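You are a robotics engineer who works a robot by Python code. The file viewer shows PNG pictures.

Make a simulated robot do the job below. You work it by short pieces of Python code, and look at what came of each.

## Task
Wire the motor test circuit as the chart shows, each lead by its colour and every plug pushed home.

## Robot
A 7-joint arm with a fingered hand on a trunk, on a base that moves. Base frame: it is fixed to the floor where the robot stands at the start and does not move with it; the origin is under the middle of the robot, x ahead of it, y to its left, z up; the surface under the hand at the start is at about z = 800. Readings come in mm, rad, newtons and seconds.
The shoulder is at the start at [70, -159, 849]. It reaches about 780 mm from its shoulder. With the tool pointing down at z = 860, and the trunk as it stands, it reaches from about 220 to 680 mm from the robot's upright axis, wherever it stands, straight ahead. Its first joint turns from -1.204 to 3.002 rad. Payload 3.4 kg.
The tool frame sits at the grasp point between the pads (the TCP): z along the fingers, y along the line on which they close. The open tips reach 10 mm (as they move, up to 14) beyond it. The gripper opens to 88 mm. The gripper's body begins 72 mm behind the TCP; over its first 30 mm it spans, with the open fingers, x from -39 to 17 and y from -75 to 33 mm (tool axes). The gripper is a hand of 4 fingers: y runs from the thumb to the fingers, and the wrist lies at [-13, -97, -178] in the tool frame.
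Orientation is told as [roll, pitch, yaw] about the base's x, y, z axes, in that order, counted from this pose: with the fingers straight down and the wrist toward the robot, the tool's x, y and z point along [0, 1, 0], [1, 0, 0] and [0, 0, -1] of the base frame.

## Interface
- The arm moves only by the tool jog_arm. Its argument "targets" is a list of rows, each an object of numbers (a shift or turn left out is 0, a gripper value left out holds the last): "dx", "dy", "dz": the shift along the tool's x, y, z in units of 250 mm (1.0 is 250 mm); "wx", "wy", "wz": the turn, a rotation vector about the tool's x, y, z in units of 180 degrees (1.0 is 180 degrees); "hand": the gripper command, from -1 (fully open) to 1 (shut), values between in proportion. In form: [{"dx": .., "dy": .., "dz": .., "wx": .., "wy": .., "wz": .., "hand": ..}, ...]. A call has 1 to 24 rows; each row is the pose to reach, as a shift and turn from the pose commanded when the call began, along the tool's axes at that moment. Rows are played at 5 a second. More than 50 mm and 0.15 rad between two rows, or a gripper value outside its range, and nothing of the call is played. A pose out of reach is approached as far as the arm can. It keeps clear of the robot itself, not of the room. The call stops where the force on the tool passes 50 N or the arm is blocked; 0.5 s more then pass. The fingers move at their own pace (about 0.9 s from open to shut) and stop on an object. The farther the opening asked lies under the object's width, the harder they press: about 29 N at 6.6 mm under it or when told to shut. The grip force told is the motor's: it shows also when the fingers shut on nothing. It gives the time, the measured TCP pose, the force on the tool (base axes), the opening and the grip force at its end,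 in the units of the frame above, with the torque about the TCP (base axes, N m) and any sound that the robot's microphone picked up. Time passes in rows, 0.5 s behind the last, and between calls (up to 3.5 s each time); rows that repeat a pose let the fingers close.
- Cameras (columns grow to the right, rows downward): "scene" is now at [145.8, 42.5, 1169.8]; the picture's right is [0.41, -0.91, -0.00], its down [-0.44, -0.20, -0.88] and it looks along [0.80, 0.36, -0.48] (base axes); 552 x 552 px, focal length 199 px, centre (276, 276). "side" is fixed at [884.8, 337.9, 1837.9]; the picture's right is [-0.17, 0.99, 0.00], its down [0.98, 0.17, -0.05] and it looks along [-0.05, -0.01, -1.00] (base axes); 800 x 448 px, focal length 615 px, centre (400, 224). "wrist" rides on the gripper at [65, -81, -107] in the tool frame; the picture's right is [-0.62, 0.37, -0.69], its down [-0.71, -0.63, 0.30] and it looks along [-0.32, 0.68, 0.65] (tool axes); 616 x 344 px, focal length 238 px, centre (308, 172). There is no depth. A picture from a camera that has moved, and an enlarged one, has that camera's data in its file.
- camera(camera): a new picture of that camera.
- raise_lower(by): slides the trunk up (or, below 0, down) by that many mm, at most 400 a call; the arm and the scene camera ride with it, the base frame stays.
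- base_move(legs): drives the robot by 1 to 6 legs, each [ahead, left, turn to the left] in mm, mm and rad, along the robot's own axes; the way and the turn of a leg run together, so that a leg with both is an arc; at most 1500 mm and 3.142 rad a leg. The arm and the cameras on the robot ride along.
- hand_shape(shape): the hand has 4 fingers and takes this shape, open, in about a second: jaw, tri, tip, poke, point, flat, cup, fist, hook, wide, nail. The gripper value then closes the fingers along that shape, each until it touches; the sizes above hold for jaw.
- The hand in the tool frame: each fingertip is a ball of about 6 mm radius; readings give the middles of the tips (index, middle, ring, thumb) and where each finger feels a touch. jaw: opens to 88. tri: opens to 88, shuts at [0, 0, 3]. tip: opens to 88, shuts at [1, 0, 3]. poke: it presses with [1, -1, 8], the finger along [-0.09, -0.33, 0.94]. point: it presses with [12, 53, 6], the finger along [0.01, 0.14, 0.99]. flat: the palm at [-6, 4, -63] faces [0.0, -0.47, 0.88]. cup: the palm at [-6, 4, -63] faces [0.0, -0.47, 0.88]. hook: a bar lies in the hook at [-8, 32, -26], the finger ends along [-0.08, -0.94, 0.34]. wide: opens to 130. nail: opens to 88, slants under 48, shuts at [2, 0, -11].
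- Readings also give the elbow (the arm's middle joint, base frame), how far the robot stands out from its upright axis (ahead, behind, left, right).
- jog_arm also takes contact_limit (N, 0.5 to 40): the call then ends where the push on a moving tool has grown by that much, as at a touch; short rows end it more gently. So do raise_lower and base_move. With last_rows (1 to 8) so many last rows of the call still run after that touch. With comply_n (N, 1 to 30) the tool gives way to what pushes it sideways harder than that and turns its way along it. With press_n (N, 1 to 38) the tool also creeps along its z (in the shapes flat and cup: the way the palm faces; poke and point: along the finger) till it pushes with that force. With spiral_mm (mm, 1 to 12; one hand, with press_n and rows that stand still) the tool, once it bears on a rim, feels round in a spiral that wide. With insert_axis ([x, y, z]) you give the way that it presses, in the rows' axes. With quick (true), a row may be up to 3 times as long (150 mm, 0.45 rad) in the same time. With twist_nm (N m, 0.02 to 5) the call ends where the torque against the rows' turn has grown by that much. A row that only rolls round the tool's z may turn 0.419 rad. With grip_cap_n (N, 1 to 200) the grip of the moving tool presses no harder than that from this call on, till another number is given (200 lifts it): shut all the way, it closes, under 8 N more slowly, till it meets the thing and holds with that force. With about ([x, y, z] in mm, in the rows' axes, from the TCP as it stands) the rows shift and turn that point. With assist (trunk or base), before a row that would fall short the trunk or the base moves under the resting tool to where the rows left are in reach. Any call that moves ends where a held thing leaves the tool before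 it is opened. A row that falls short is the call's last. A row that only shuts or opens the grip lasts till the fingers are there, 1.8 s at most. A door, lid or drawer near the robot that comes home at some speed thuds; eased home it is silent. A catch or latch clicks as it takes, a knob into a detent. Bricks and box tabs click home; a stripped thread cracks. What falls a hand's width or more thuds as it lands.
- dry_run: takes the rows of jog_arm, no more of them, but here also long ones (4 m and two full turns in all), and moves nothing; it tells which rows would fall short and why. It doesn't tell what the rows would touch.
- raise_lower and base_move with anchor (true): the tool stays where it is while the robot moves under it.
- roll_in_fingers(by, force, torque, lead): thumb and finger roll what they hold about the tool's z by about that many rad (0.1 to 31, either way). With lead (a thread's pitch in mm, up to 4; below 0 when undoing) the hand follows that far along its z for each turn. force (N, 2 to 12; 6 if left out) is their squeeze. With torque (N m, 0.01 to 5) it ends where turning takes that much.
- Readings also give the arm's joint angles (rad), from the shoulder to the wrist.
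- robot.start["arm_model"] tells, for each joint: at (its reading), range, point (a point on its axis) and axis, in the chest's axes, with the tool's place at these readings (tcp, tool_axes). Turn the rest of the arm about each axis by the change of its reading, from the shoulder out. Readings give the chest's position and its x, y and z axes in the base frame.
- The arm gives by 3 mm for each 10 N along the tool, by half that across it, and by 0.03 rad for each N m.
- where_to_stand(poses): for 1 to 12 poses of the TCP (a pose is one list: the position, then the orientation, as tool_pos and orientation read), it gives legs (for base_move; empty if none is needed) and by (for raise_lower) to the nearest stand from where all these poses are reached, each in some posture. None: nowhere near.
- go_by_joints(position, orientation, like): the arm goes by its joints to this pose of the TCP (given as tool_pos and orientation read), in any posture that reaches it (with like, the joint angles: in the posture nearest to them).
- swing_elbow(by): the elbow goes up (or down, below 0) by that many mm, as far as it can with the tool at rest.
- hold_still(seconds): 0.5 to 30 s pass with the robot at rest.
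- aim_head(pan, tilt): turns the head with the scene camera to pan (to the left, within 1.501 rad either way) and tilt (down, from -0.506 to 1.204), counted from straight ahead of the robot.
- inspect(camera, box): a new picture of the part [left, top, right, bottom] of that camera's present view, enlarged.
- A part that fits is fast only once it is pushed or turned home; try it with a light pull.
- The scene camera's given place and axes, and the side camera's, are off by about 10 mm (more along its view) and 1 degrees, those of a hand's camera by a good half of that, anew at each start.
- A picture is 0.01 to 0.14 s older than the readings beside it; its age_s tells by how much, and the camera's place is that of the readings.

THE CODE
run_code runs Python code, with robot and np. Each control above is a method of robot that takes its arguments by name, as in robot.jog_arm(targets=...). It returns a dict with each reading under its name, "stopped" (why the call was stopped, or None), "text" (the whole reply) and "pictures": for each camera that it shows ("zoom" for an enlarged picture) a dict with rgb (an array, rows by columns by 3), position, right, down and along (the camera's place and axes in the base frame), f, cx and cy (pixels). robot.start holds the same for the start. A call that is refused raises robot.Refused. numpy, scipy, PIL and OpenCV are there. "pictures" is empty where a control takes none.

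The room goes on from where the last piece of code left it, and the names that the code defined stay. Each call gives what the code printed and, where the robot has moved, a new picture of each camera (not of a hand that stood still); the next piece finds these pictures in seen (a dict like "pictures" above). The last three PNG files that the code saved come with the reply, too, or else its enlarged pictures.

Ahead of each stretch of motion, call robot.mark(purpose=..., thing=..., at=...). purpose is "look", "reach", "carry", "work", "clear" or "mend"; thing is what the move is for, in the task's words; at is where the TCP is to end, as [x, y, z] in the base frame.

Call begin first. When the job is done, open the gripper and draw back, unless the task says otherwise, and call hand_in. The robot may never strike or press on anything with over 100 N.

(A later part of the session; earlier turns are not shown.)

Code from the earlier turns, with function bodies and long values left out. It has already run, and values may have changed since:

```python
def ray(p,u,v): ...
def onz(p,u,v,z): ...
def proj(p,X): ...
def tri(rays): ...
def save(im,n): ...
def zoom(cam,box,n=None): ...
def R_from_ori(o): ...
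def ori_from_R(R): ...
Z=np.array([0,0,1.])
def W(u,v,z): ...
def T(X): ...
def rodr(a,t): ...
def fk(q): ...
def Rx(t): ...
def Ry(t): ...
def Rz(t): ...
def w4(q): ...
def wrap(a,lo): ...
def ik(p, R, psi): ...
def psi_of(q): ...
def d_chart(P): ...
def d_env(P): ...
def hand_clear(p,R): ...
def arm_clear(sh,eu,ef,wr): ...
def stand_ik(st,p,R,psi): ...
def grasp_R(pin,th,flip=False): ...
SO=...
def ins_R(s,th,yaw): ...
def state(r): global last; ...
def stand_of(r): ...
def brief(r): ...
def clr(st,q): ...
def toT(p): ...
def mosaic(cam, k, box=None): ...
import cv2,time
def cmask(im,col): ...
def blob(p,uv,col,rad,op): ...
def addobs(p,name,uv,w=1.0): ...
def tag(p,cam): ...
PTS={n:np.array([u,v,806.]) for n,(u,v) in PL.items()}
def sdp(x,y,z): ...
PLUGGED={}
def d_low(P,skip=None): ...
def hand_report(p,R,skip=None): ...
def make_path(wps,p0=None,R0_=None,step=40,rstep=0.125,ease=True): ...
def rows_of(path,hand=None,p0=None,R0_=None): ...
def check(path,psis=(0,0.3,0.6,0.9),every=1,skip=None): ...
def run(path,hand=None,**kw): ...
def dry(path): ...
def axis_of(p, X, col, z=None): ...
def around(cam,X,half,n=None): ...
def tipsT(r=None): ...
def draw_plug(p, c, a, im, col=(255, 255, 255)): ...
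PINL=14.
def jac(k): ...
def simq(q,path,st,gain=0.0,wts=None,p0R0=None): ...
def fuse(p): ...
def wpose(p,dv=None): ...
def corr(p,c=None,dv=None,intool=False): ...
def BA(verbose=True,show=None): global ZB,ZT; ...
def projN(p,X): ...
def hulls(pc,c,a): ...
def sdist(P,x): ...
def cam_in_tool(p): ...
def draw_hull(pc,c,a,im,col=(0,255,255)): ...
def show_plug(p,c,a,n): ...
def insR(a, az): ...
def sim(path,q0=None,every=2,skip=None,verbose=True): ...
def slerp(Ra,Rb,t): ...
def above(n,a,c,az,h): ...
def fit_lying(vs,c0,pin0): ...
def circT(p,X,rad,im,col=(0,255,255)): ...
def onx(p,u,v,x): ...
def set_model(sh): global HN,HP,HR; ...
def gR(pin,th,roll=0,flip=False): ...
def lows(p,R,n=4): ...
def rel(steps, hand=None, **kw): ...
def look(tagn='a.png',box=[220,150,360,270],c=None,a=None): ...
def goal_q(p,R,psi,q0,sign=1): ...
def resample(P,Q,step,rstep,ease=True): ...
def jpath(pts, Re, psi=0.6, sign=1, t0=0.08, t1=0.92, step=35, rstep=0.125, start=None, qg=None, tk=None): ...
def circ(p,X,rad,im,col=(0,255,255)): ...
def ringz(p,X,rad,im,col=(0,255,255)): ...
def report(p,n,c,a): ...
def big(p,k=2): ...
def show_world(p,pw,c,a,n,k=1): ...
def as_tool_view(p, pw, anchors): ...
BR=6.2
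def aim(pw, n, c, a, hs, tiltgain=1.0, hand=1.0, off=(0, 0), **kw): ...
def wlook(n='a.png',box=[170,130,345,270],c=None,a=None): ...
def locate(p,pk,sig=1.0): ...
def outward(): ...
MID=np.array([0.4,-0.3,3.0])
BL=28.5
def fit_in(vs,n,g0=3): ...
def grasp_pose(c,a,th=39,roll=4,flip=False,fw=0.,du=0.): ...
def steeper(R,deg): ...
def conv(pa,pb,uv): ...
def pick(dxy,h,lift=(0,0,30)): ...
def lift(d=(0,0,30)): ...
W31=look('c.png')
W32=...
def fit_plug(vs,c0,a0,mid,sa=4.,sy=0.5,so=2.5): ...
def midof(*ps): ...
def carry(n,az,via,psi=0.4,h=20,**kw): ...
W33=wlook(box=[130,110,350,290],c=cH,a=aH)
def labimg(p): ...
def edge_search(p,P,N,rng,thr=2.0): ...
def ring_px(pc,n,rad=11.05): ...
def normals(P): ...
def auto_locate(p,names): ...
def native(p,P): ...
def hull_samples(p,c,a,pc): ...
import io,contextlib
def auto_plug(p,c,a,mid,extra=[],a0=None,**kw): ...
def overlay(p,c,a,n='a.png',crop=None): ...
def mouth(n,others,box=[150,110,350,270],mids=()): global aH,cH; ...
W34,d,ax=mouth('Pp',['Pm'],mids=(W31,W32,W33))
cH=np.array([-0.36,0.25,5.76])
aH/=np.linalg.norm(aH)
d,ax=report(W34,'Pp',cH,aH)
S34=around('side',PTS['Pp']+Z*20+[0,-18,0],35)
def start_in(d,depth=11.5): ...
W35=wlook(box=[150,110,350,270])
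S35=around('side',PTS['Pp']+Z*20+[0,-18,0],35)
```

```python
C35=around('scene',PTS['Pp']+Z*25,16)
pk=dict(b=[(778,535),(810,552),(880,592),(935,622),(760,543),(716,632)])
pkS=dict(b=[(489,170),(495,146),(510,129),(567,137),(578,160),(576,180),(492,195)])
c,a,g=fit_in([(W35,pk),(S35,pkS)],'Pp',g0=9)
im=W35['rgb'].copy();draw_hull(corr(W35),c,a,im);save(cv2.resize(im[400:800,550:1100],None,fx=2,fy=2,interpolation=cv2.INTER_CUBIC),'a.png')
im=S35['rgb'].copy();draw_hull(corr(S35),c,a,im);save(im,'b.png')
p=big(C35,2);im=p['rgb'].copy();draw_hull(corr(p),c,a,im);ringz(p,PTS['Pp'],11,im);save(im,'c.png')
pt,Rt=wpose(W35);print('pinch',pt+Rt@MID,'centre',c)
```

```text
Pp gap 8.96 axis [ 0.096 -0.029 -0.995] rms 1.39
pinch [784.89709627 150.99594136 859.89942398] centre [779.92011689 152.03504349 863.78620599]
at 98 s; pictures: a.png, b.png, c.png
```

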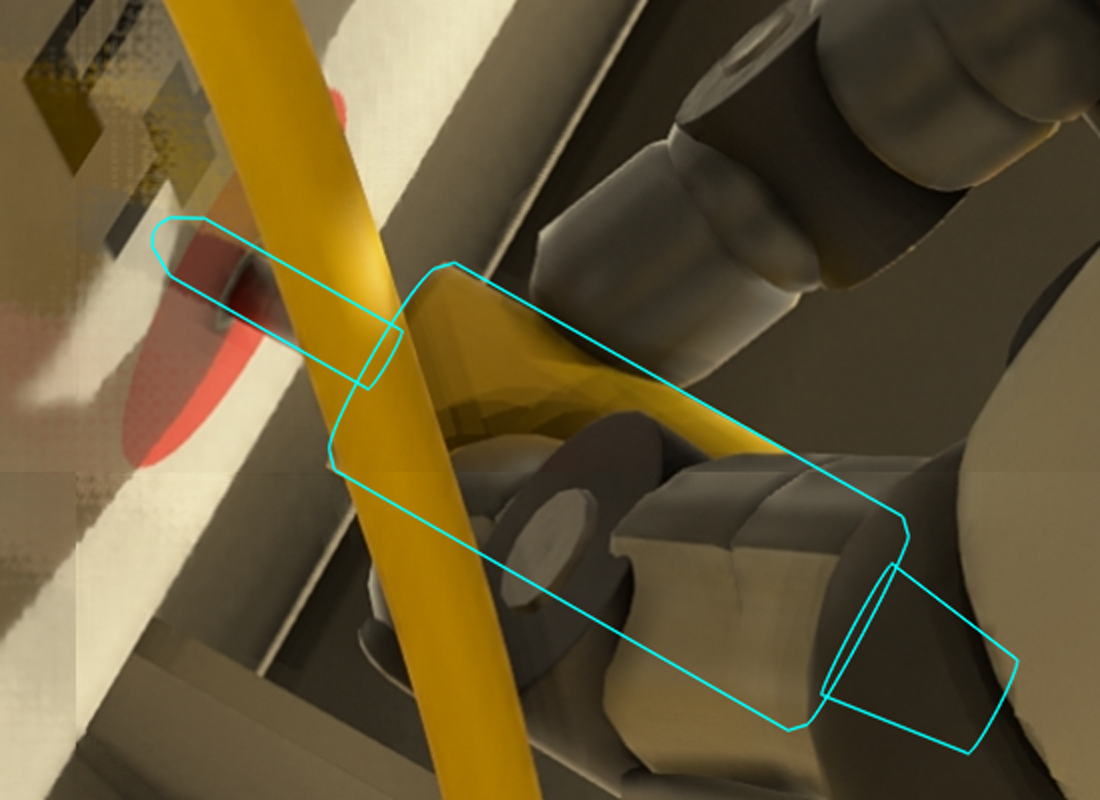

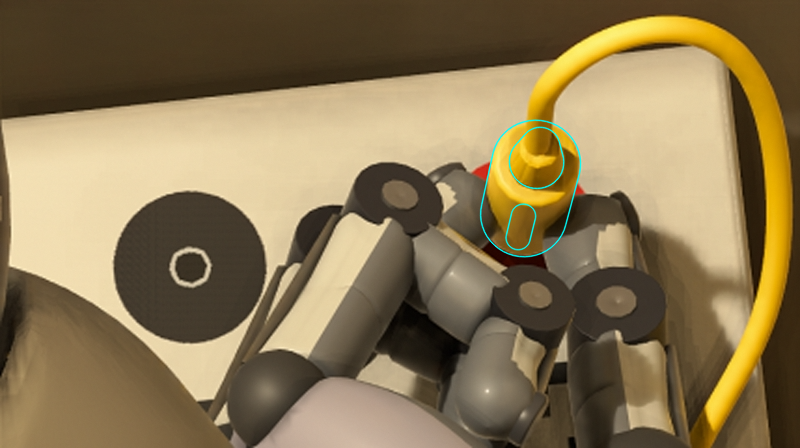

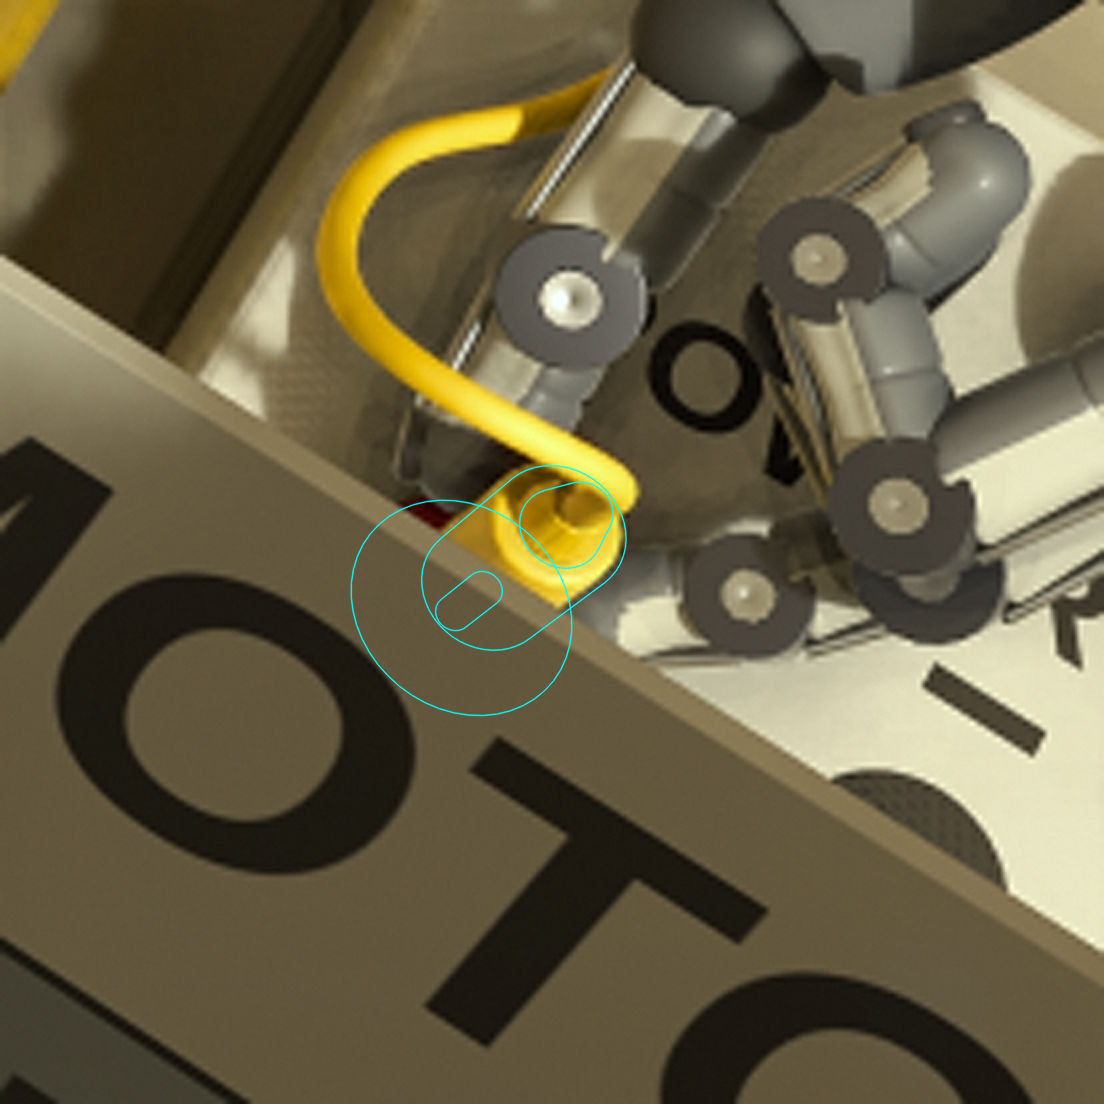

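```python
def axis_at(c,a,z): return c+a*(z-c[2])/a[2]
tg=axis_at(c,a,870.);tg[:2]=0.5*tg[:2]+0.5*PTS['Pp'][:2]
dl=tg-(pt+Rt@MID)+[0.3,0,2.5];print(dl)
r=rel([(0,0,2),dl*[0.3,0.3,0.4],dl*[0.8,0.8,0.8],dl,dl],hand=0.67)
W36=wlook(box=[150,110,350,270]);auto_locate(W36,['Pp','Pm']);overlay(W36,None,None)
S36=around('side',PTS['Pp']+Z*20+[0,-18,0],35,'b.png');C36=around('scene',PTS['Pp']+Z*25,16);save(big(C36)['rgb'],'c.png')
```

```text
[-3.86233153  0.79310998 12.60057602]
t 99.3 stopped None | p [783.3 151.3 872.8] F [ 0.   0.9 -0.6] open 13.9 grip 0.2 | q [ 1.68  0.86  0.6   1.48  2.4   1.61 -0.74] psi 0.80 armclr 107 chest z 1213
   tips [0.2, 13.1, 3.2] [-0.7, -13.9, 3.3] [[776.4, 140.0, 870.3], [785.4, 165.4, 871.9]]
view fix [-0.02  0.02 -0.02] [-0.74 -0.15  0.26] inliers 86 of 96
at 99 s; pictures: scene, wrist, side, a.png, b.png, c.png
```

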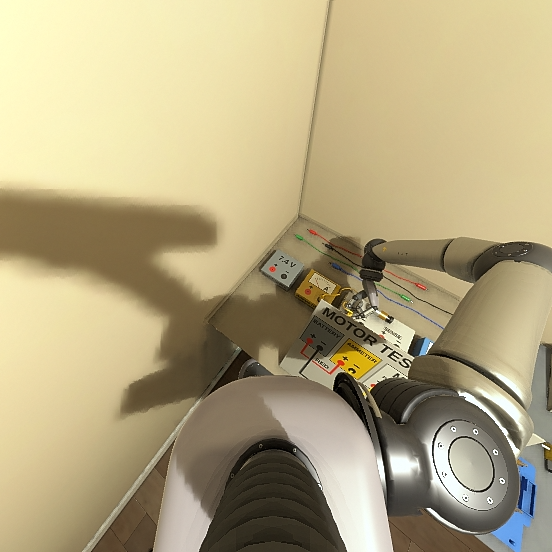

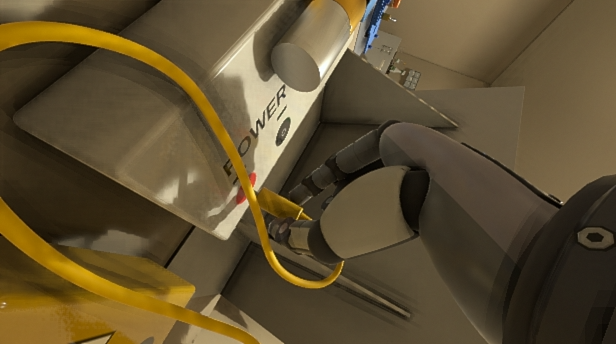

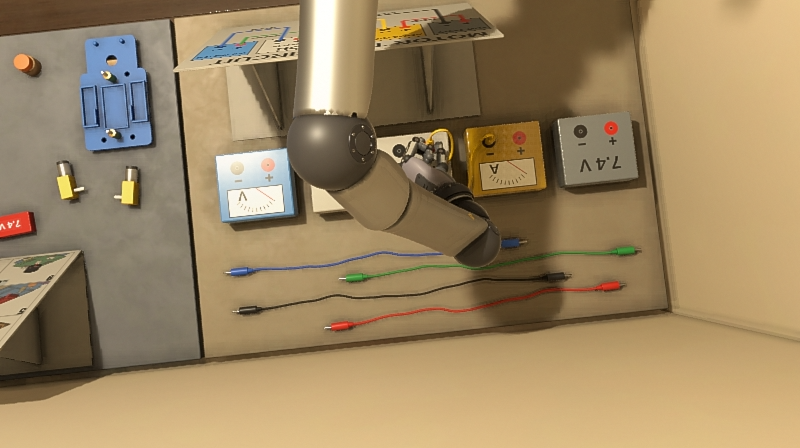

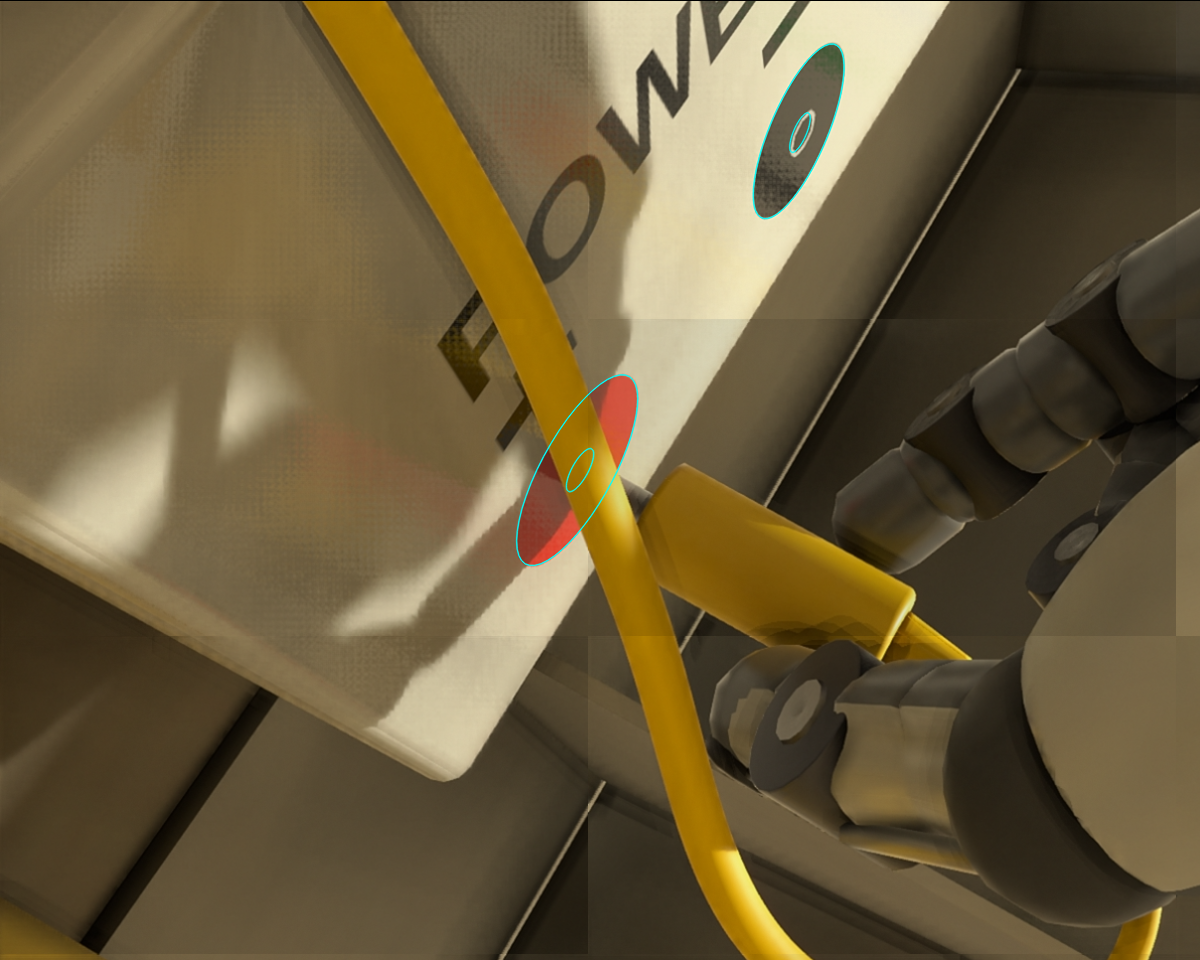

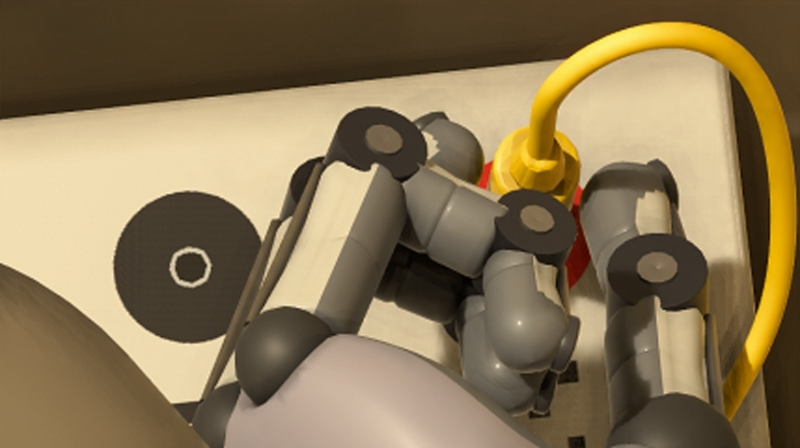

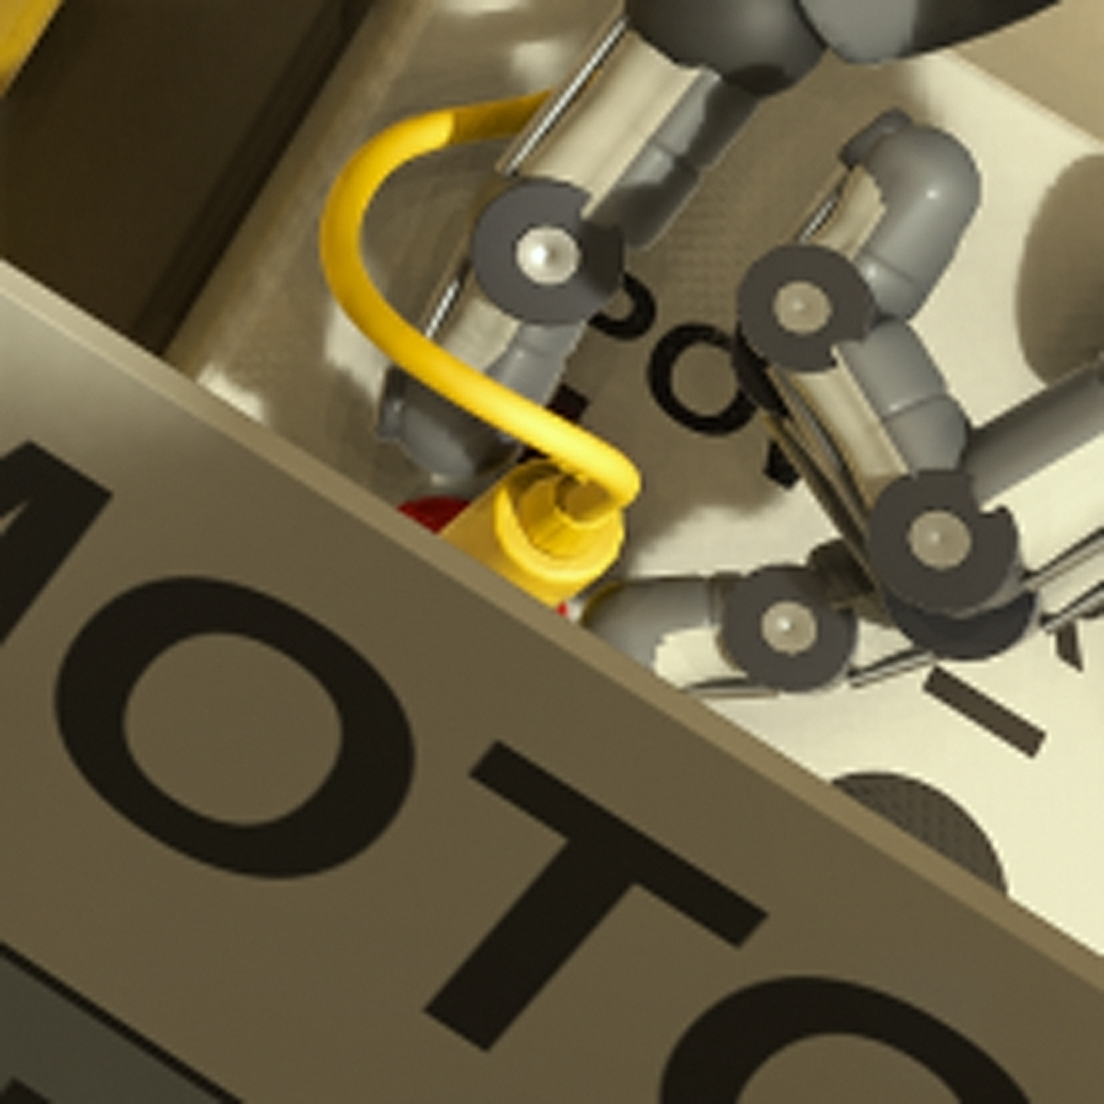

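```python
def auto_in(p,n,c,a,extra=[],st=0.05):
    pc=corr(p);g=np.linalg.norm(c-PTS[n])-BL/2
    for it,rng in enumerate((16,8,4)):
        k,X,N=hull_samples(p,c,a,pc)[0];pk=dict(b=[e for e in edge_search(p,X,N,rng,1.5) if e is not None][::2])
        with contextlib.redirect_stdout(io.StringIO()) if it<2 else contextlib.nullcontext(): c,a,g=fit_in([(p,pk)]+extra,n,g)
    p['pk']=pk;return c,a,g
def pinch_err(p,c,a):
    pt,Rt=wpose(p);m=pt+Rt@MID;e=axis_at(c,a,m[2])-m;o=outward();print('pinch',m.round(1),'plug axis - pinch',e.round(2),'outward %.2f y %.2f'%(e@o,e@Rt[:,1]),'below shoulder %.1f'%((c-a*BL/2)[2]-m[2]));return e
def show_in(p,c,a,n,k=1):
    p=big(p,k) if k>1 else p;im=p['rgb'].copy();draw_hull(corr(p),c,a,im)
    for s in SO: ringz(p,PTS[s],11.05,im)
    if k==1:
        for L in p.get('pk',{}).values():
            for e in L: cv2.circle(im,(int(e[0]),int(e[1])),1,(255,0,255),-1)
    save(im,n)
pkS=dict(b=[(492,172),(497,148),(512,131),(568,139),(580,162),(577,185),(490,188)])
c,a,g=auto_in(W36,'Pp',c,a,[(S36,pkS)]);e=pinch_err(W36,c,a)
show_in(W36,c,a,'a.png');im=S36['rgb'].copy();draw_hull(corr(S36),c,a,im);pt,Rt=wpose(W36)
for i in(0,3): circ(S36,pt+Rt@W36['tips'][i],5.7,im,(255,0,255))
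save(im,'b.png')
```

```text
Pp gap 9.15 axis [ 0.083 -0.032 -0.996] rms 0.68
pinch [781.2 152.4 871. ] plug axis - pinch [-1.55 -0.05  0.  ] outward 1.42 y 0.60 below shoulder 7.2
at 99 s; pictures: a.png, b.png
```

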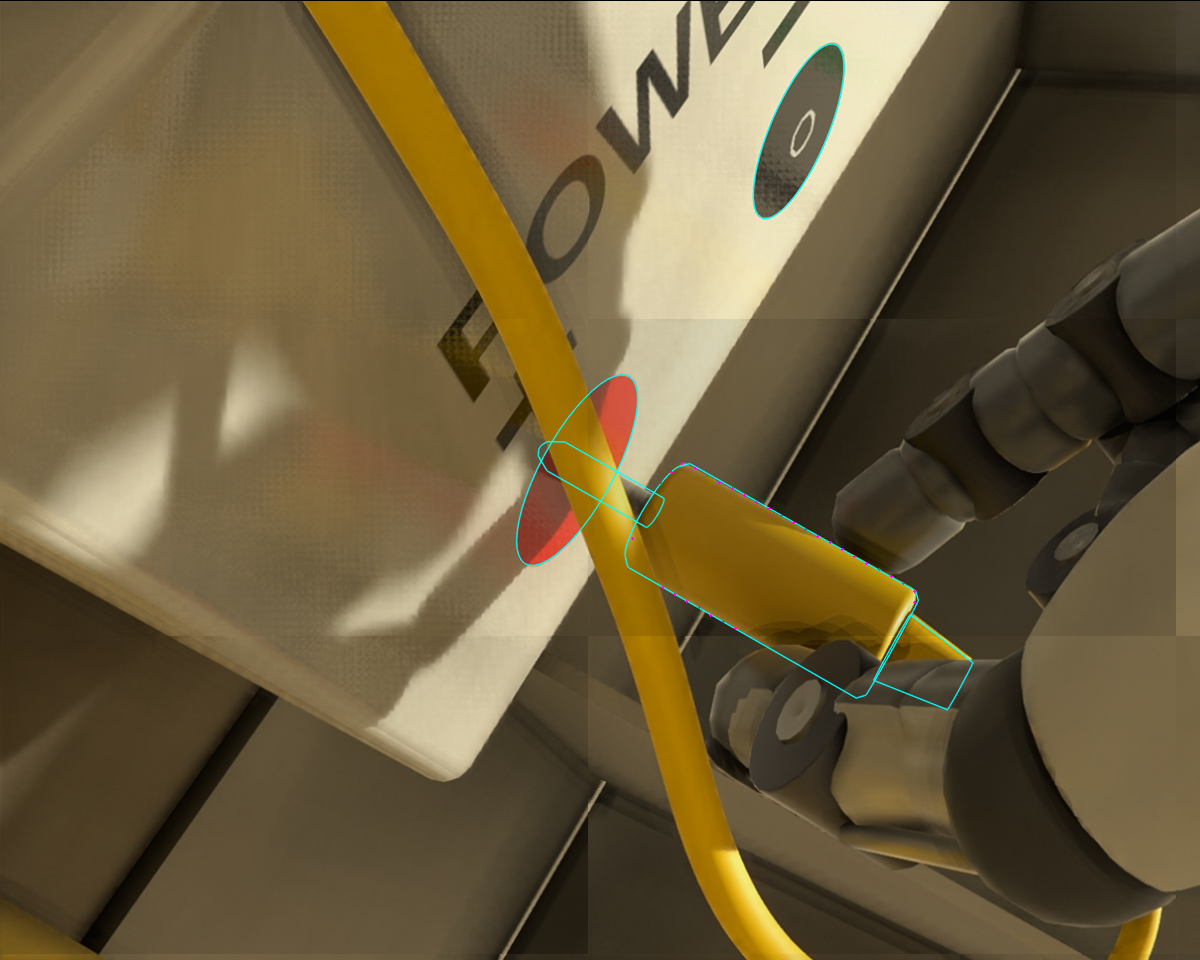

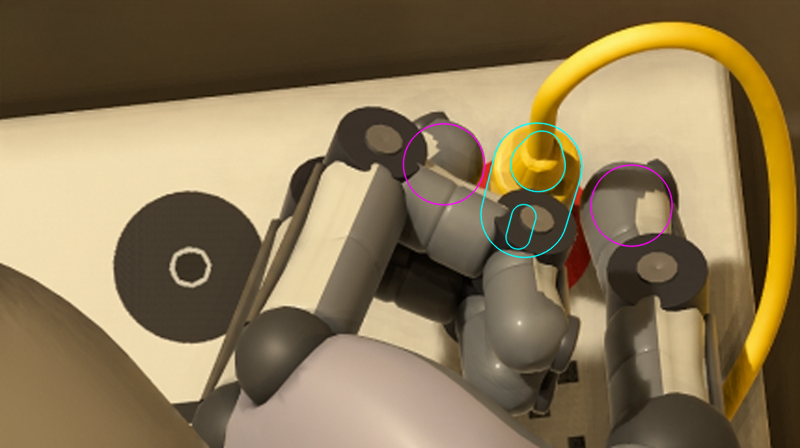

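```python
sh=np.r_[e[:2]*0.7,0]
r=rel([sh,sh,sh,sh,sh],hand=[0.67,0.67,1,1,1],grip_cap_n=12)
up=np.r_[PTS['Pp'][:2]-axis_at(c,a,871.)[:2],0];print(up)
if r['opening']>6.5 and np.linalg.norm(r['wrist_force'][:2])<2.5:
    r=rel([up*0.6,up+[0,0,-1]]+[up+[0,0,-z] for z in (3,5,7,8,8,8)],hand=1,contact_limit=16)
W37=wlook(box=[150,110,350,270]);auto_locate(W37,['Pp','Pm']);overlay(W37,None,None,crop=[450,300,1150,850]);S37=around('side',PTS['Pp']+Z*20+[0,-18,0],35,'b.png')
```

```text
t 101.1 stopped None | p [781.8 151.3 872.6] F [-1.  -0.7  0.4] open 9.5 grip 11.5 | q [ 1.68  0.86  0.6   1.49  2.4   1.61 -0.74] psi 0.80 armclr 108 chest z 1213
    mean force : [-0.04, -0.09, 0.04]
    touch : [[1.0, 6.0, 1.9], None, None, [0.2, -6.0, 1.4]]
   tips [1.0, 9.1, 3.5] [0.0, -9.8, 1.8] [[776.5, 143.7, 869.4], [783.9, 161.0, 871.9]]
[ 2.51314864 -0.98718367  0.        ]
t 102.9 stopped None | p [785.2 150.8 867.3] F [-1.1 -1.5  6.2] open 9.4 grip 11.8 | q [ 1.66  0.85  0.6   1.46  2.4   1.61 -0.76] psi 0.79 armclr 106 chest z 1213
    mean force : [-0.04, -0.19, 6.63]
    touch : [[1.1, 6.2, 2.6], None, None, [-1.1, -6.2, 2.2]]
   tips [1.0, 9.1, 3.5] [-1.3, -10.0, 1.8] [[779.9, 143.2, 864.1], [786.6, 160.9, 867.6]]
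view fix [-0.04  0.01 -0.01] [-0.34 -0.62  0.39] inliers 85 of 96
at 103 s; pictures: scene, wrist, side, a.png, b.png
```

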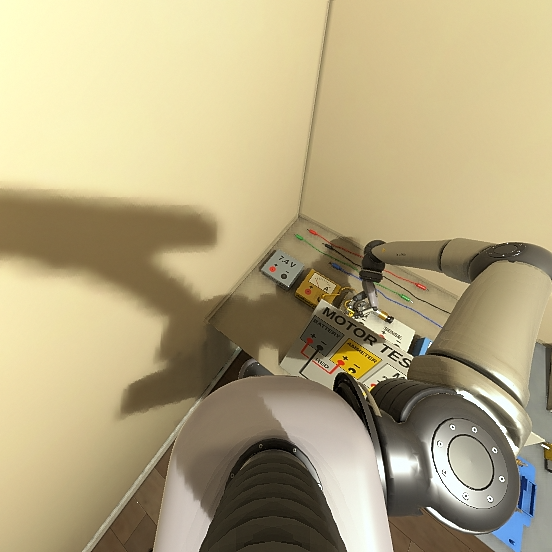

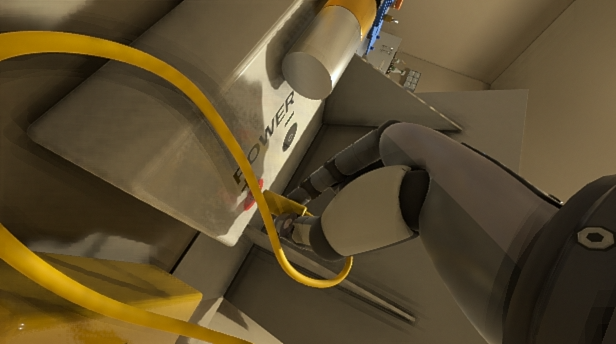

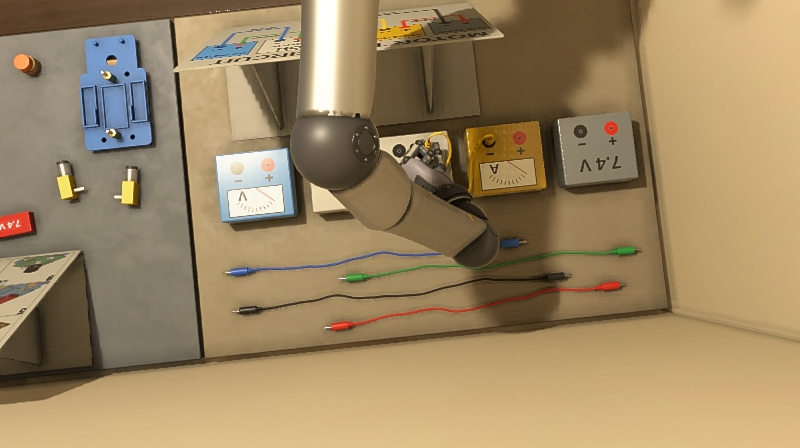

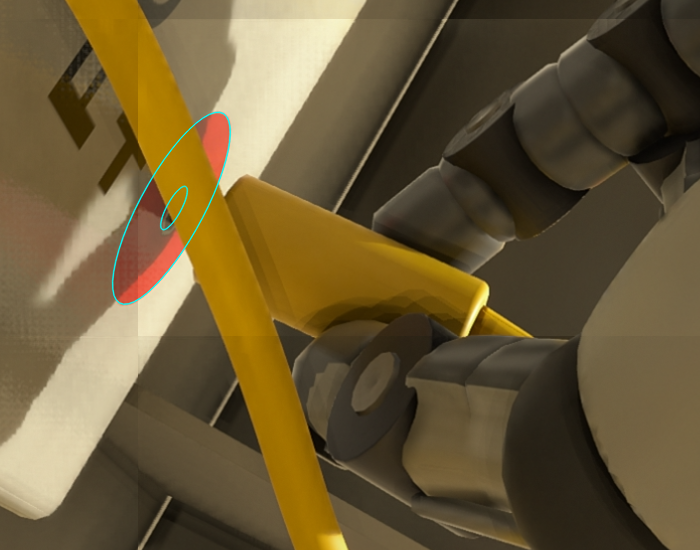

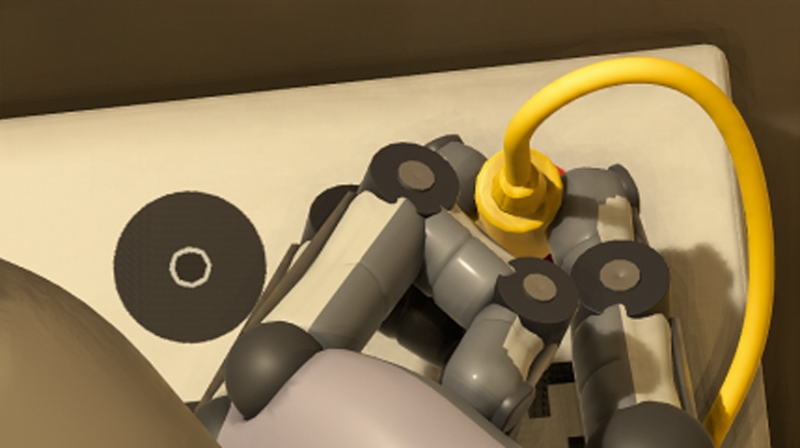

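```python
r=rel([(0,0,-z) for z in (1.5,3,4.5,6,7.5,8.5,8.5,8.5)],hand=1,contact_limit=12)
W38=wlook(box=[150,110,350,270]);auto_locate(W38,['Pp','Pm']);overlay(W38,None,None,'c.png',crop=[450,300,1150,850])
if 'snap' in str(r.get('heard')):
    up_=r['wrist_force'][2]*0.75+4.5
    r=rel([(0,0,up_*f) for f in (0.35,0.7,1,1,1)],hand=1)
    W39=wlook(box=[150,110,350,270]);auto_locate(W39,['Pp','Pm']);overlay(W39,None,None,'a.png',crop=[450,300,1150,850])
```

```text
t 104.7 stopped None | p [784.1 150.5 860.1] F [-1.5  0.6 11.9] open 9.4 grip 12.1 | q [ 1.63  0.84  0.61  1.44  2.4   1.61 -0.77] psi 0.78 armclr 105 chest z 1214
    mean force : [-0.85, 0.02, 11.45]
    touch : [[0.6, 6.4, 3.3], None, None, [-1.9, -5.9, 2.0]]
    heard : snap
   tips [2.2, 8.5, 3.0] [-1.3, -10.0, 1.8] [[780.1, 143.1, 856.3], [785.5, 160.6, 860.4]]
view fix [ 0.02  0.01 -0.01] [-0.62  0.17 -0.26] inliers 81 of 96
t 106.0 stopped None | p [783.7 152.3 868.8] F [-2.   2.4 -3. ] open 9.3 grip 11.5 | q [ 1.66  0.86  0.6   1.47  2.4   1.61 -0.75] psi 0.79 armclr 105 chest z 1214
    mean force : [-2.17, 0.99, -1.68]
    touch : [[3.1, 6.2, 2.3], None, None, [4.9, -5.5, 2.8]]
   tips [2.2, 8.5, 3.0] [4.5, -10.2, 1.8] [[779.7, 144.8, 865.0], [788.5, 161.5, 864.4]]
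view fix [ 0.    0.02 -0.01] [-0.06 -0.51 -0.4 ] inliers 81 of 96
at 106 s; pictures: scene, wrist, side, c.png, a.png
```

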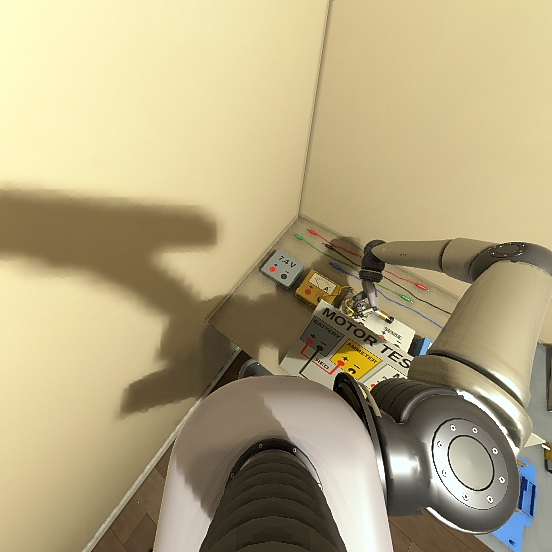

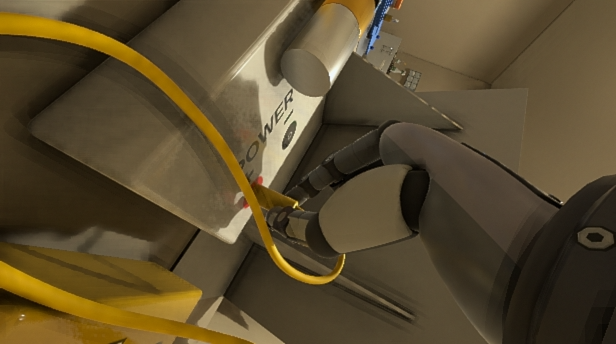

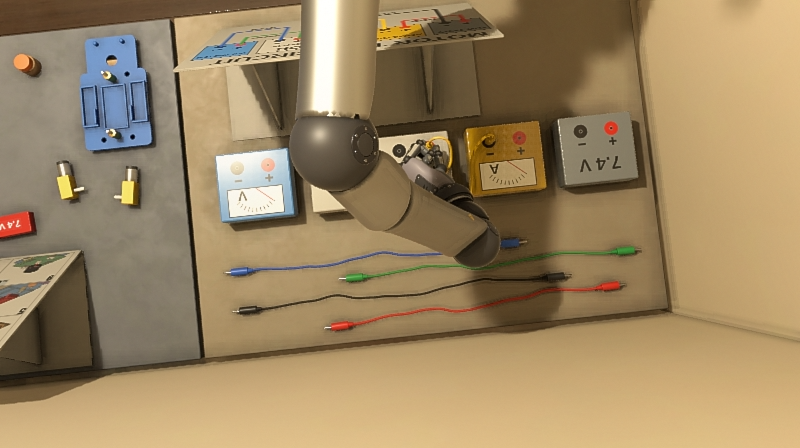

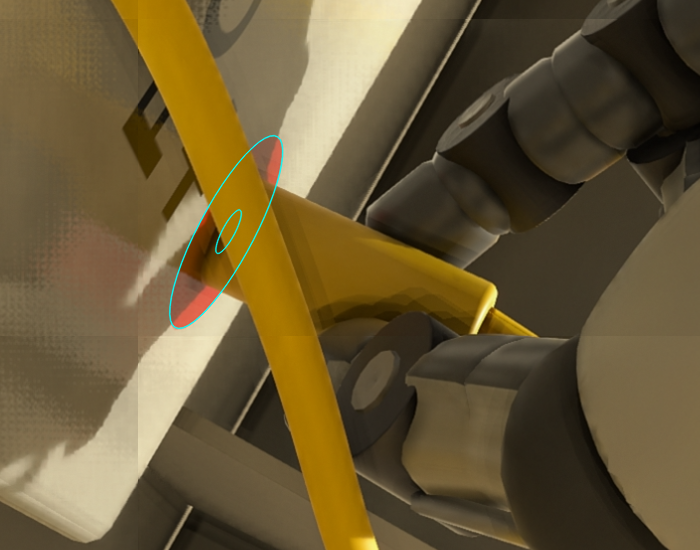

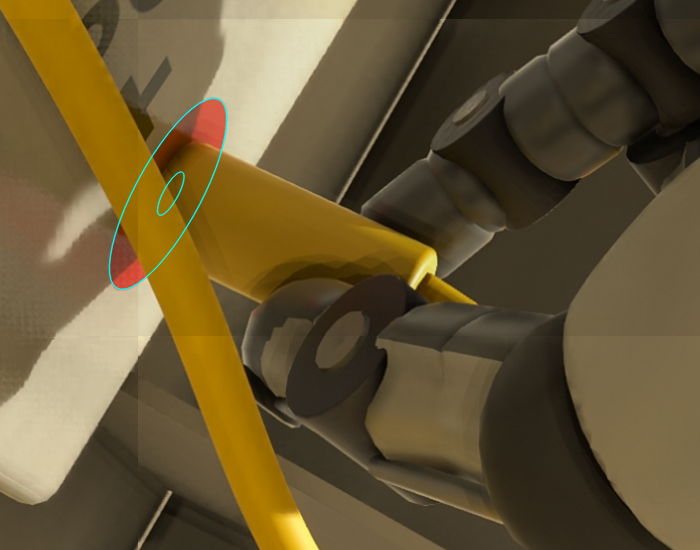

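```python
PLUGGED['Pp']='y'
def leave(dz=-3.,back=26,up=11,side=(0,0,0),pitch=10):
    p,R=state(last);o=outward();R1=steeper(R,pitch);p1=p-o*back+Z*up+side
    return [(p+Z*dz,R),(p+Z*dz,R),(p-o*4+Z*dz*0.5,slerp(R,R1,0.15)),(p-o*back*0.55+Z*up*0.35+np.array(side)*0.5,slerp(R,R1,0.55)),(p1,R1)],p1,R1
def plan_next(pathA,via,pg,Rg,psi=0.6,h=18,**kw):
    p1,R1=pathA[-1];q1=simq(last['joint angles'],pathA,stand_of(last))[-1]
    path2=jpath(via+[pg+Z*h],Rg,psi=psi,start=(p1,R1,q1),**{**dict(t0=0.02,t1=0.82,step=42,rstep=0.135),**kw})
    return path2
def go_next(pathA,path2,thingA,thing,pg):
    robot.mark(purpose='clear',thing=thingA,at=list(W(*pathA[-1][0])))
    r=run(pathA,hand=0.58)
    if r['stopped']: return r
    robot.mark(purpose='reach',thing=thing,at=list(W(*pg)))
    t=robot.dry_run(targets=rows_of(path2[:24]))['text'];print(t[:200])
    if 'every row is in reach' in t: r=run(path2,hand=0.58)
    return r
cB,aB=PTS['b2'].copy(),np.array([0,1.,0])
pg,Rg=grasp_pose(cB,aB,fw=0);print(lows(pg+Z*1.5,Rg))
pathA,p1,R1=leave(dz=-4)
path2=plan_next(pathA,[p1+[30,5,45],np.array([900,215,925.]),pg+[-3,-5,65]],pg,Rg)
qs=sim(pathA+path2,every=2)
```

```text
[('DIP', np.float64(6.8)), ('thIP', np.float64(14.4)), ('ring2', np.float64(15.1)), ('ring', np.float64(18.9))]
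0 [784. 152. 865.] [ 1.65  0.85  0.61  1.46  2.41  1.6  -0.75] psi 0.79 arm 106 env 76 DIP low 9 mid2 lim 0.40 err 0.0 dq 0.00
2 [787. 151. 867.] [ 1.67  0.85  0.6   1.47  2.39  1.6  -0.73] psi 0.79 arm 105 env 80 DIP low 12 DIP lim 0.41 err 0.0 dq 0.02
4 [808. 142. 880.] [ 1.79  0.89  0.55  1.54  2.31  1.57 -0.62] psi 0.81 arm 103 env 104 DIP low 26 PIP lim 0.44 err 0.1 dq 0.06
6 [821. 144. 908.] [ 1.94  0.88  0.52  1.65  2.21  1.58 -0.49] psi 0.85 arm 113 env 110 cam low 39 DIP lim 0.43 err 0.1 dq 0.10
8 [834. 147. 924.] [ 2.07  0.84  0.48  1.8   2.04  1.54 -0.33] psi 0.85 arm 134 env 119 cam low 54 DIP lim 0.47 err 0.1 dq 0.08
10 [847. 152. 925.] [ 2.13  0.77  0.45  1.93  1.86  1.46 -0.17] psi 0.82 arm 136 env 133 flange low 57 DIP lim 0.55 err 0.1 dq 0.10
12 [859. 164. 925.] [ 2.15  0.69  0.42  2.05  1.65  1.39 -0.01] psi 0.78 arm 103 env 106 wrist2 low 63 DIP lim 0.46 err 0.1 dq 0.11
14 [872. 180. 925.] [2.17 0.63 0.39 2.16 1.4  1.34 0.14] psi 0.73 arm 69 env 73 wrist low 74 DIP lim 0.35 err 0.1 dq 0.13
16 [885. 197. 925.] [2.17 0.6  0.34 2.25 1.11 1.3  0.26] psi 0.69 arm 42 env 46 wrist low 88 DIP lim 0.27 err 0.1 dq 0.15
18 [897. 212. 925.] [2.18 0.62 0.25 2.31 0.77 1.26 0.33] psi 0.64 arm 31 env 35 wrist low 88 thIP lim 0.21 err 0.1 dq 0.17
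20 [911. 226. 922.] [2.2  0.68 0.13 2.31 0.41 1.15 0.33] psi 0.59 arm 40 env 44 wrist low 86 thIP lim 0.20 err 0.1 dq 0.18
22 [927. 241. 910.] [2.19 0.76 0.05 2.22 0.06 0.95 0.32] psi 0.55 arm 71 env 75 wrist low 80 thIP lim 0.30 err 0.1 dq 0.17
24 [944. 258. 888.] [ 2.11  0.84  0.08  2.03 -0.27  0.68  0.34] psi 0.56 arm 113 env 107 PIP low 71 thIP lim 0.49 err 0.1 dq 0.17
26 [951. 268. 838.] [ 1.85  0.85  0.24  1.82 -0.45  0.6   0.42] psi 0.57 arm 122 env 98 PIP low 35 DIP lim 0.69 err 0.1 dq 0.13
27 [951. 268. 826.] [ 1.79  0.84  0.27  1.79 -0.47  0.61  0.44] psi 0.56 arm 119 env 97 PIP low 23 DIP lim 0.73 err 0.0 dq 0.06
n 28 min arm 31 env 35 low 9 lim 0.19 | max err 0.1 dq 0.18 end [ 1.79  0.84  0.27  1.79 -0.47  0.61  0.44] psi 0.56 arm 119 env 97 PIP low 23 DIP
at 106 s; pictures: none, as the robot has not moved
```

```python
ps=mosaic('side',2);save(ps['rgb'],'a.png')
print(cB,aB,pg,len(path2),[np.round(x[0]) for x in path2[::3]])
print(PTS,PLUGGED,MID,BL,PINL,BR)
```

```text
[950.73768889 270.06590408 806.35444375] [0. 1. 0.] [951.18203132 267.86708452 808.40816046] 23 [array([813., 143., 892.]), array([834., 147., 924.]), array([853., 158., 925.]), array([872., 180., 925.]), array([891., 205., 925.]), array([911., 226., 922.]), array([935., 250., 900.]), array([951., 268., 838.])]
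{'y1': array([922.73368872, -88.09647236, 806.33082667]), 'y2': array([928.87540492, 362.51728884, 806.38180101]), 'b1': array([ 948.30401139, -181.78382594,  806.4112863 ]), 'b2': array([950.73768889, 270.06590408, 806.35444375]), 'g1': array([979.17318722,   7.34707736, 806.31354414]), 'g2': array([984.28135572, 459.30211586, 806.3902501 ]), 'k1': array([1013.61094648, -174.35208346,  806.26763813]), 'k2': array([1013.61357352,  337.40144751,  806.33843689]), 'r1': array([1056.11416646,  -24.86813796,  806.28815369]), 'r2': array([1039.71640921,  426.68941781,  806.1518028 ]), 'Vm': array([ 781.10396032, -160.75957269,  840.73985952]), 'Vp': array([ 781.31646756, -110.70294113,  840.72861677]), 'Sm': array([781.54924636, -12.64503026, 840.62595385]), 'Sp': array([781.82808413,  35.34769801, 840.62374909]), 'Pm': array([781.87822908, 103.45691066, 840.66533343]), 'Pp': array([782.14912793, 151.36196835, 840.6908897 ]), 'Am': array([782.47100256, 249.42699036, 840.89168095]), 'Ap': array([782.68539667, 299.53601025, 840.94847767]), 'Bm': array([782.94887911, 399.40079076, 840.77517741]), 'Bp': array([783.16471156, 449.64286922, 840.72633055]), 'chTL': array([ 688.02820121,  246.9593384 , 1064.39791683]), 'chTR': array([ 686.49060074, -172.0806646 , 1066.26206142]), 'chBL': array([539.65416952, 247.10293486, 803.069741  ]), 'chBR': array([ 540.13914315, -172.90563391,  802.3992167 ]), 'tabBL': array([1085.8272278 ,  522.47617009,  799.91552879]), 'tabBR': array([1084.64391437, -259.08409444,  800.22303063]), 'tabFR': array([ 507.03528173, -251.08729098,  800.14477728]), 'tabFL': array([508.43944078, 519.98488222, 800.16906774]), 'y1b': array([928.99616114, -78.91867252, 806.26141156])} {'Am': 'y', 'Pp': 'y'} [ 0.4 -0.3  3. ] 28.5 14.0 6.2
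at 106 s; pictures: a.png
```

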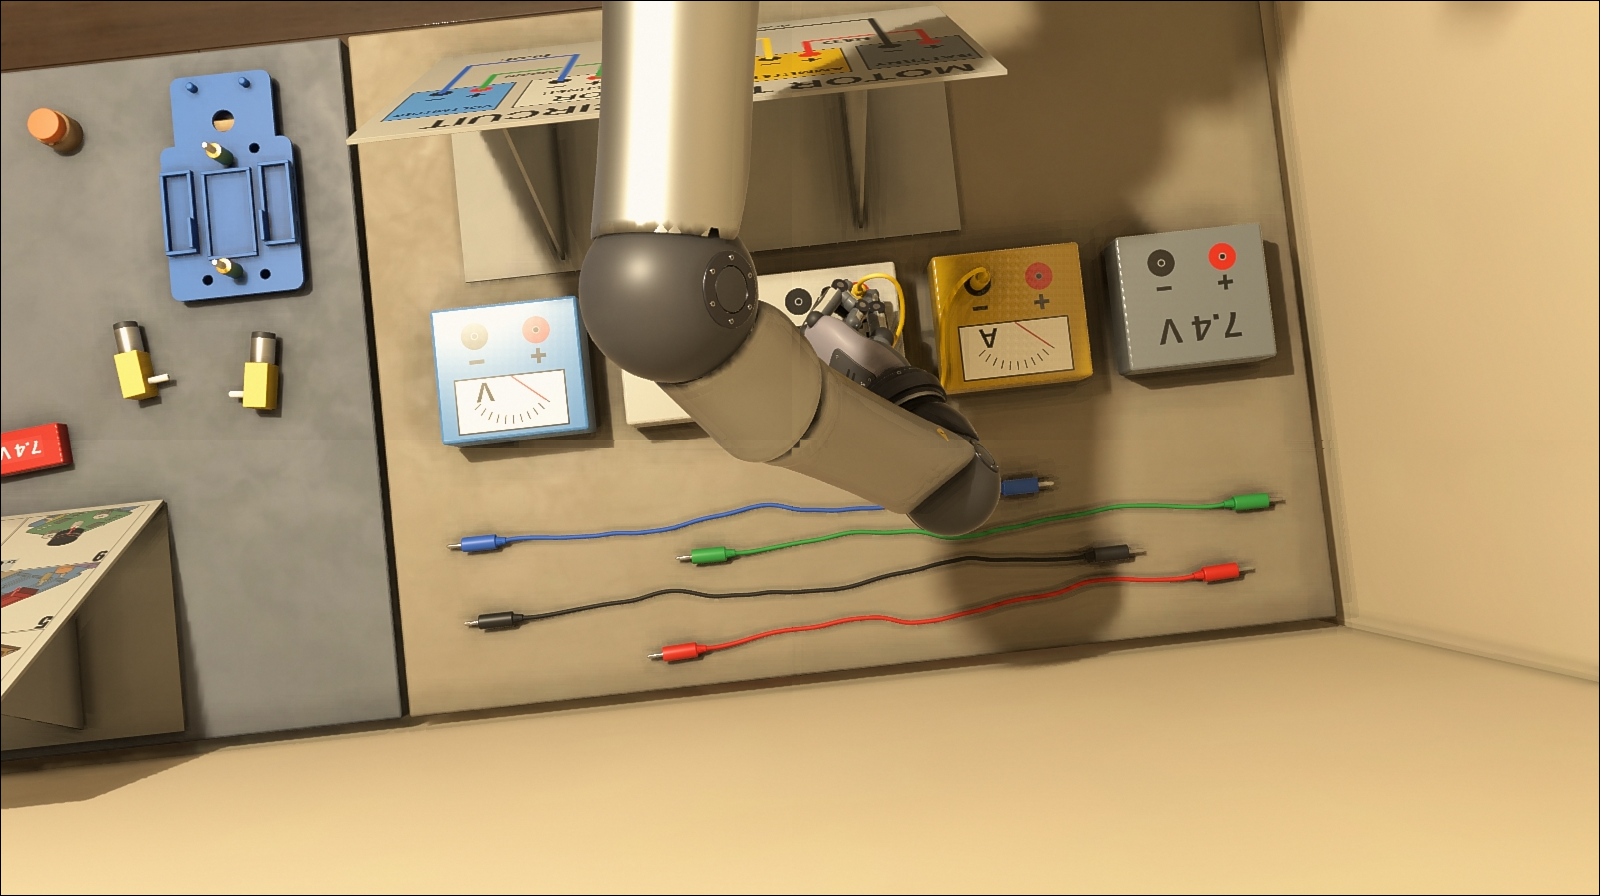

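```python
for via in ([[835,148,925],[900,215,925]],[[845,150,922],[920,215,925]],[[850,150,920],[930,215,930]],[[850,150,920],[930,225,940]]):
    pp=plan_next(pathA,[np.array(v,float) for v in via],pg,Rg)
    print(via);sim(pathA+pp,verbose=False)
sim(pathA+path2,every=3);print([x[0].round(0) for x in pathA])
```

```text
[[835, 148, 925], [900, 215, 925]]
n 28 min arm 29 env 33 low 9 lim 0.17 | max err 0.1 dq 0.19 end [ 1.8   0.83  0.25  1.79 -0.48  0.61  0.46] psi 0.54 arm 119 env 97 PIP low 23 DIP
[[845, 150, 922], [920, 215, 925]]
n 28 min arm 45 env 49 low 9 lim 0.21 | max err 0.1 dq 0.20 end [ 1.78  0.87  0.3   1.79 -0.46  0.6   0.4 ] psi 0.60 arm 117 env 97 PIP low 23 DIP
[[850, 150, 920], [930, 215, 930]]
n 28 min arm 55 env 59 low 9 lim 0.23 | max err 0.1 dq 0.22 end [ 1.77  0.9   0.33  1.79 -0.45  0.58  0.35] psi 0.64 arm 116 env 97 PIP low 23 DIP
[[850, 150, 920], [930, 225, 940]]
n 28 min arm 57 env 61 low 9 lim 0.23 | max err 0.1 dq 0.23 end [ 1.75  0.92  0.36  1.79 -0.43  0.57  0.31] psi 0.67 arm 115 env 97 PIP low 23 DIP
0 [784. 152. 865.] [ 1.65  0.85  0.61  1.46  2.41  1.6  -0.75] psi 0.79 arm 106 env 76 DIP low 9 mid2 lim 0.40 err 0.0 dq 0.00
3 [797. 147. 873.] [ 1.72  0.87  0.58  1.5   2.35  1.58 -0.68] psi 0.80 arm 104 env 91 DIP low 18 DIP lim 0.43 err 0.1 dq 0.06
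6 [821. 144. 908.] [ 1.94  0.88  0.52  1.65  2.21  1.58 -0.49] psi 0.85 arm 113 env 110 cam low 39 DIP lim 0.43 err 0.1 dq 0.10
9 [840. 148. 925.] [ 2.1   0.8   0.46  1.87  1.95  1.5  -0.25] psi 0.84 arm 135 env 127 cam low 56 DIP lim 0.51 err 0.1 dq 0.09
12 [859. 164. 925.] [ 2.15  0.69  0.42  2.05  1.65  1.39 -0.01] psi 0.78 arm 103 env 106 wrist2 low 63 DIP lim 0.46 err 0.1 dq 0.11
15 [879. 188. 925.] [2.17 0.61 0.37 2.21 1.26 1.32 0.21] psi 0.71 arm 54 env 58 wrist low 81 DIP lim 0.31 err 0.1 dq 0.14
18 [897. 212. 925.] [2.18 0.62 0.25 2.31 0.77 1.26 0.33] psi 0.64 arm 31 env 35 wrist low 88 thIP lim 0.21 err 0.1 dq 0.17
21 [919. 233. 917.] [2.2  0.72 0.08 2.28 0.23 1.07 0.32] psi 0.57 arm 53 env 57 wrist low 83 thIP lim 0.24 err 0.1 dq 0.18
24 [944. 258. 888.] [ 2.11  0.84  0.08  2.03 -0.27  0.68  0.34] psi 0.56 arm 113 env 107 PIP low 71 thIP lim 0.49 err 0.1 dq 0.17
27 [951. 268. 826.] [ 1.79  0.84  0.27  1.79 -0.47  0.61  0.44] psi 0.56 arm 119 env 97 PIP low 23 DIP lim 0.73 err 0.0 dq 0.06
n 28 min arm 31 env 35 low 9 lim 0.19 | max err 0.1 dq 0.18 end [ 1.79  0.84  0.27  1.79 -0.47  0.61  0.44] psi 0.56 arm 119 env 97 PIP low 23 DIP
[array([784., 152., 865.]), array([784., 152., 865.]), array([787., 151., 867.]), array([797., 147., 873.]), array([808., 142., 880.])]
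at 106 s; pictures: none, as the robot has not moved
```

```python
path2=plan_next(pathA,[np.array([850,150,920.]),np.array([928,215,928.])],pg,Rg)
r=go_next(pathA,path2,'yellow plug in motor power plus','blue lead, left plug',pg)
p=wlook('a.png',box=[150,100,400,300])
im=p['rgb'].copy();draw_hull(corr(p),cB,aB,im);save(im,'a.png')
z=around('side',PTS['Pp']+np.array([60,50,0]),120,'b.png')
```

```text
t 107.6 stopped None | p [808.5 141.4 881.9] F [-0.6 -0.4  0.1] open 18.7 grip 0.1 | q [ 1.8   0.9   0.55  1.54  2.3   1.58 -0.62] psi 0.82 armclr 102 chest z 1214
every row is in reach
fingertips at the last pose, as now bent (base frame): [[858.0, 518.0, 822.0], [851.0, 482.0, 852.0], [853.0, 467.0, 849.0], [828.0, 510.0, 825.0]]
t 112.7 stopped None | p [951.9 267.9 823.7] F [-0.5 -0.3 -0.3] open 18.7 grip 0.1 | q [ 1.78  0.86  0.29  1.78 -0.46  0.61  0.41] psi 0.58 armclr 118 chest z 1214
at 113 s; pictures: scene, wrist, side, a.png, b.png
```

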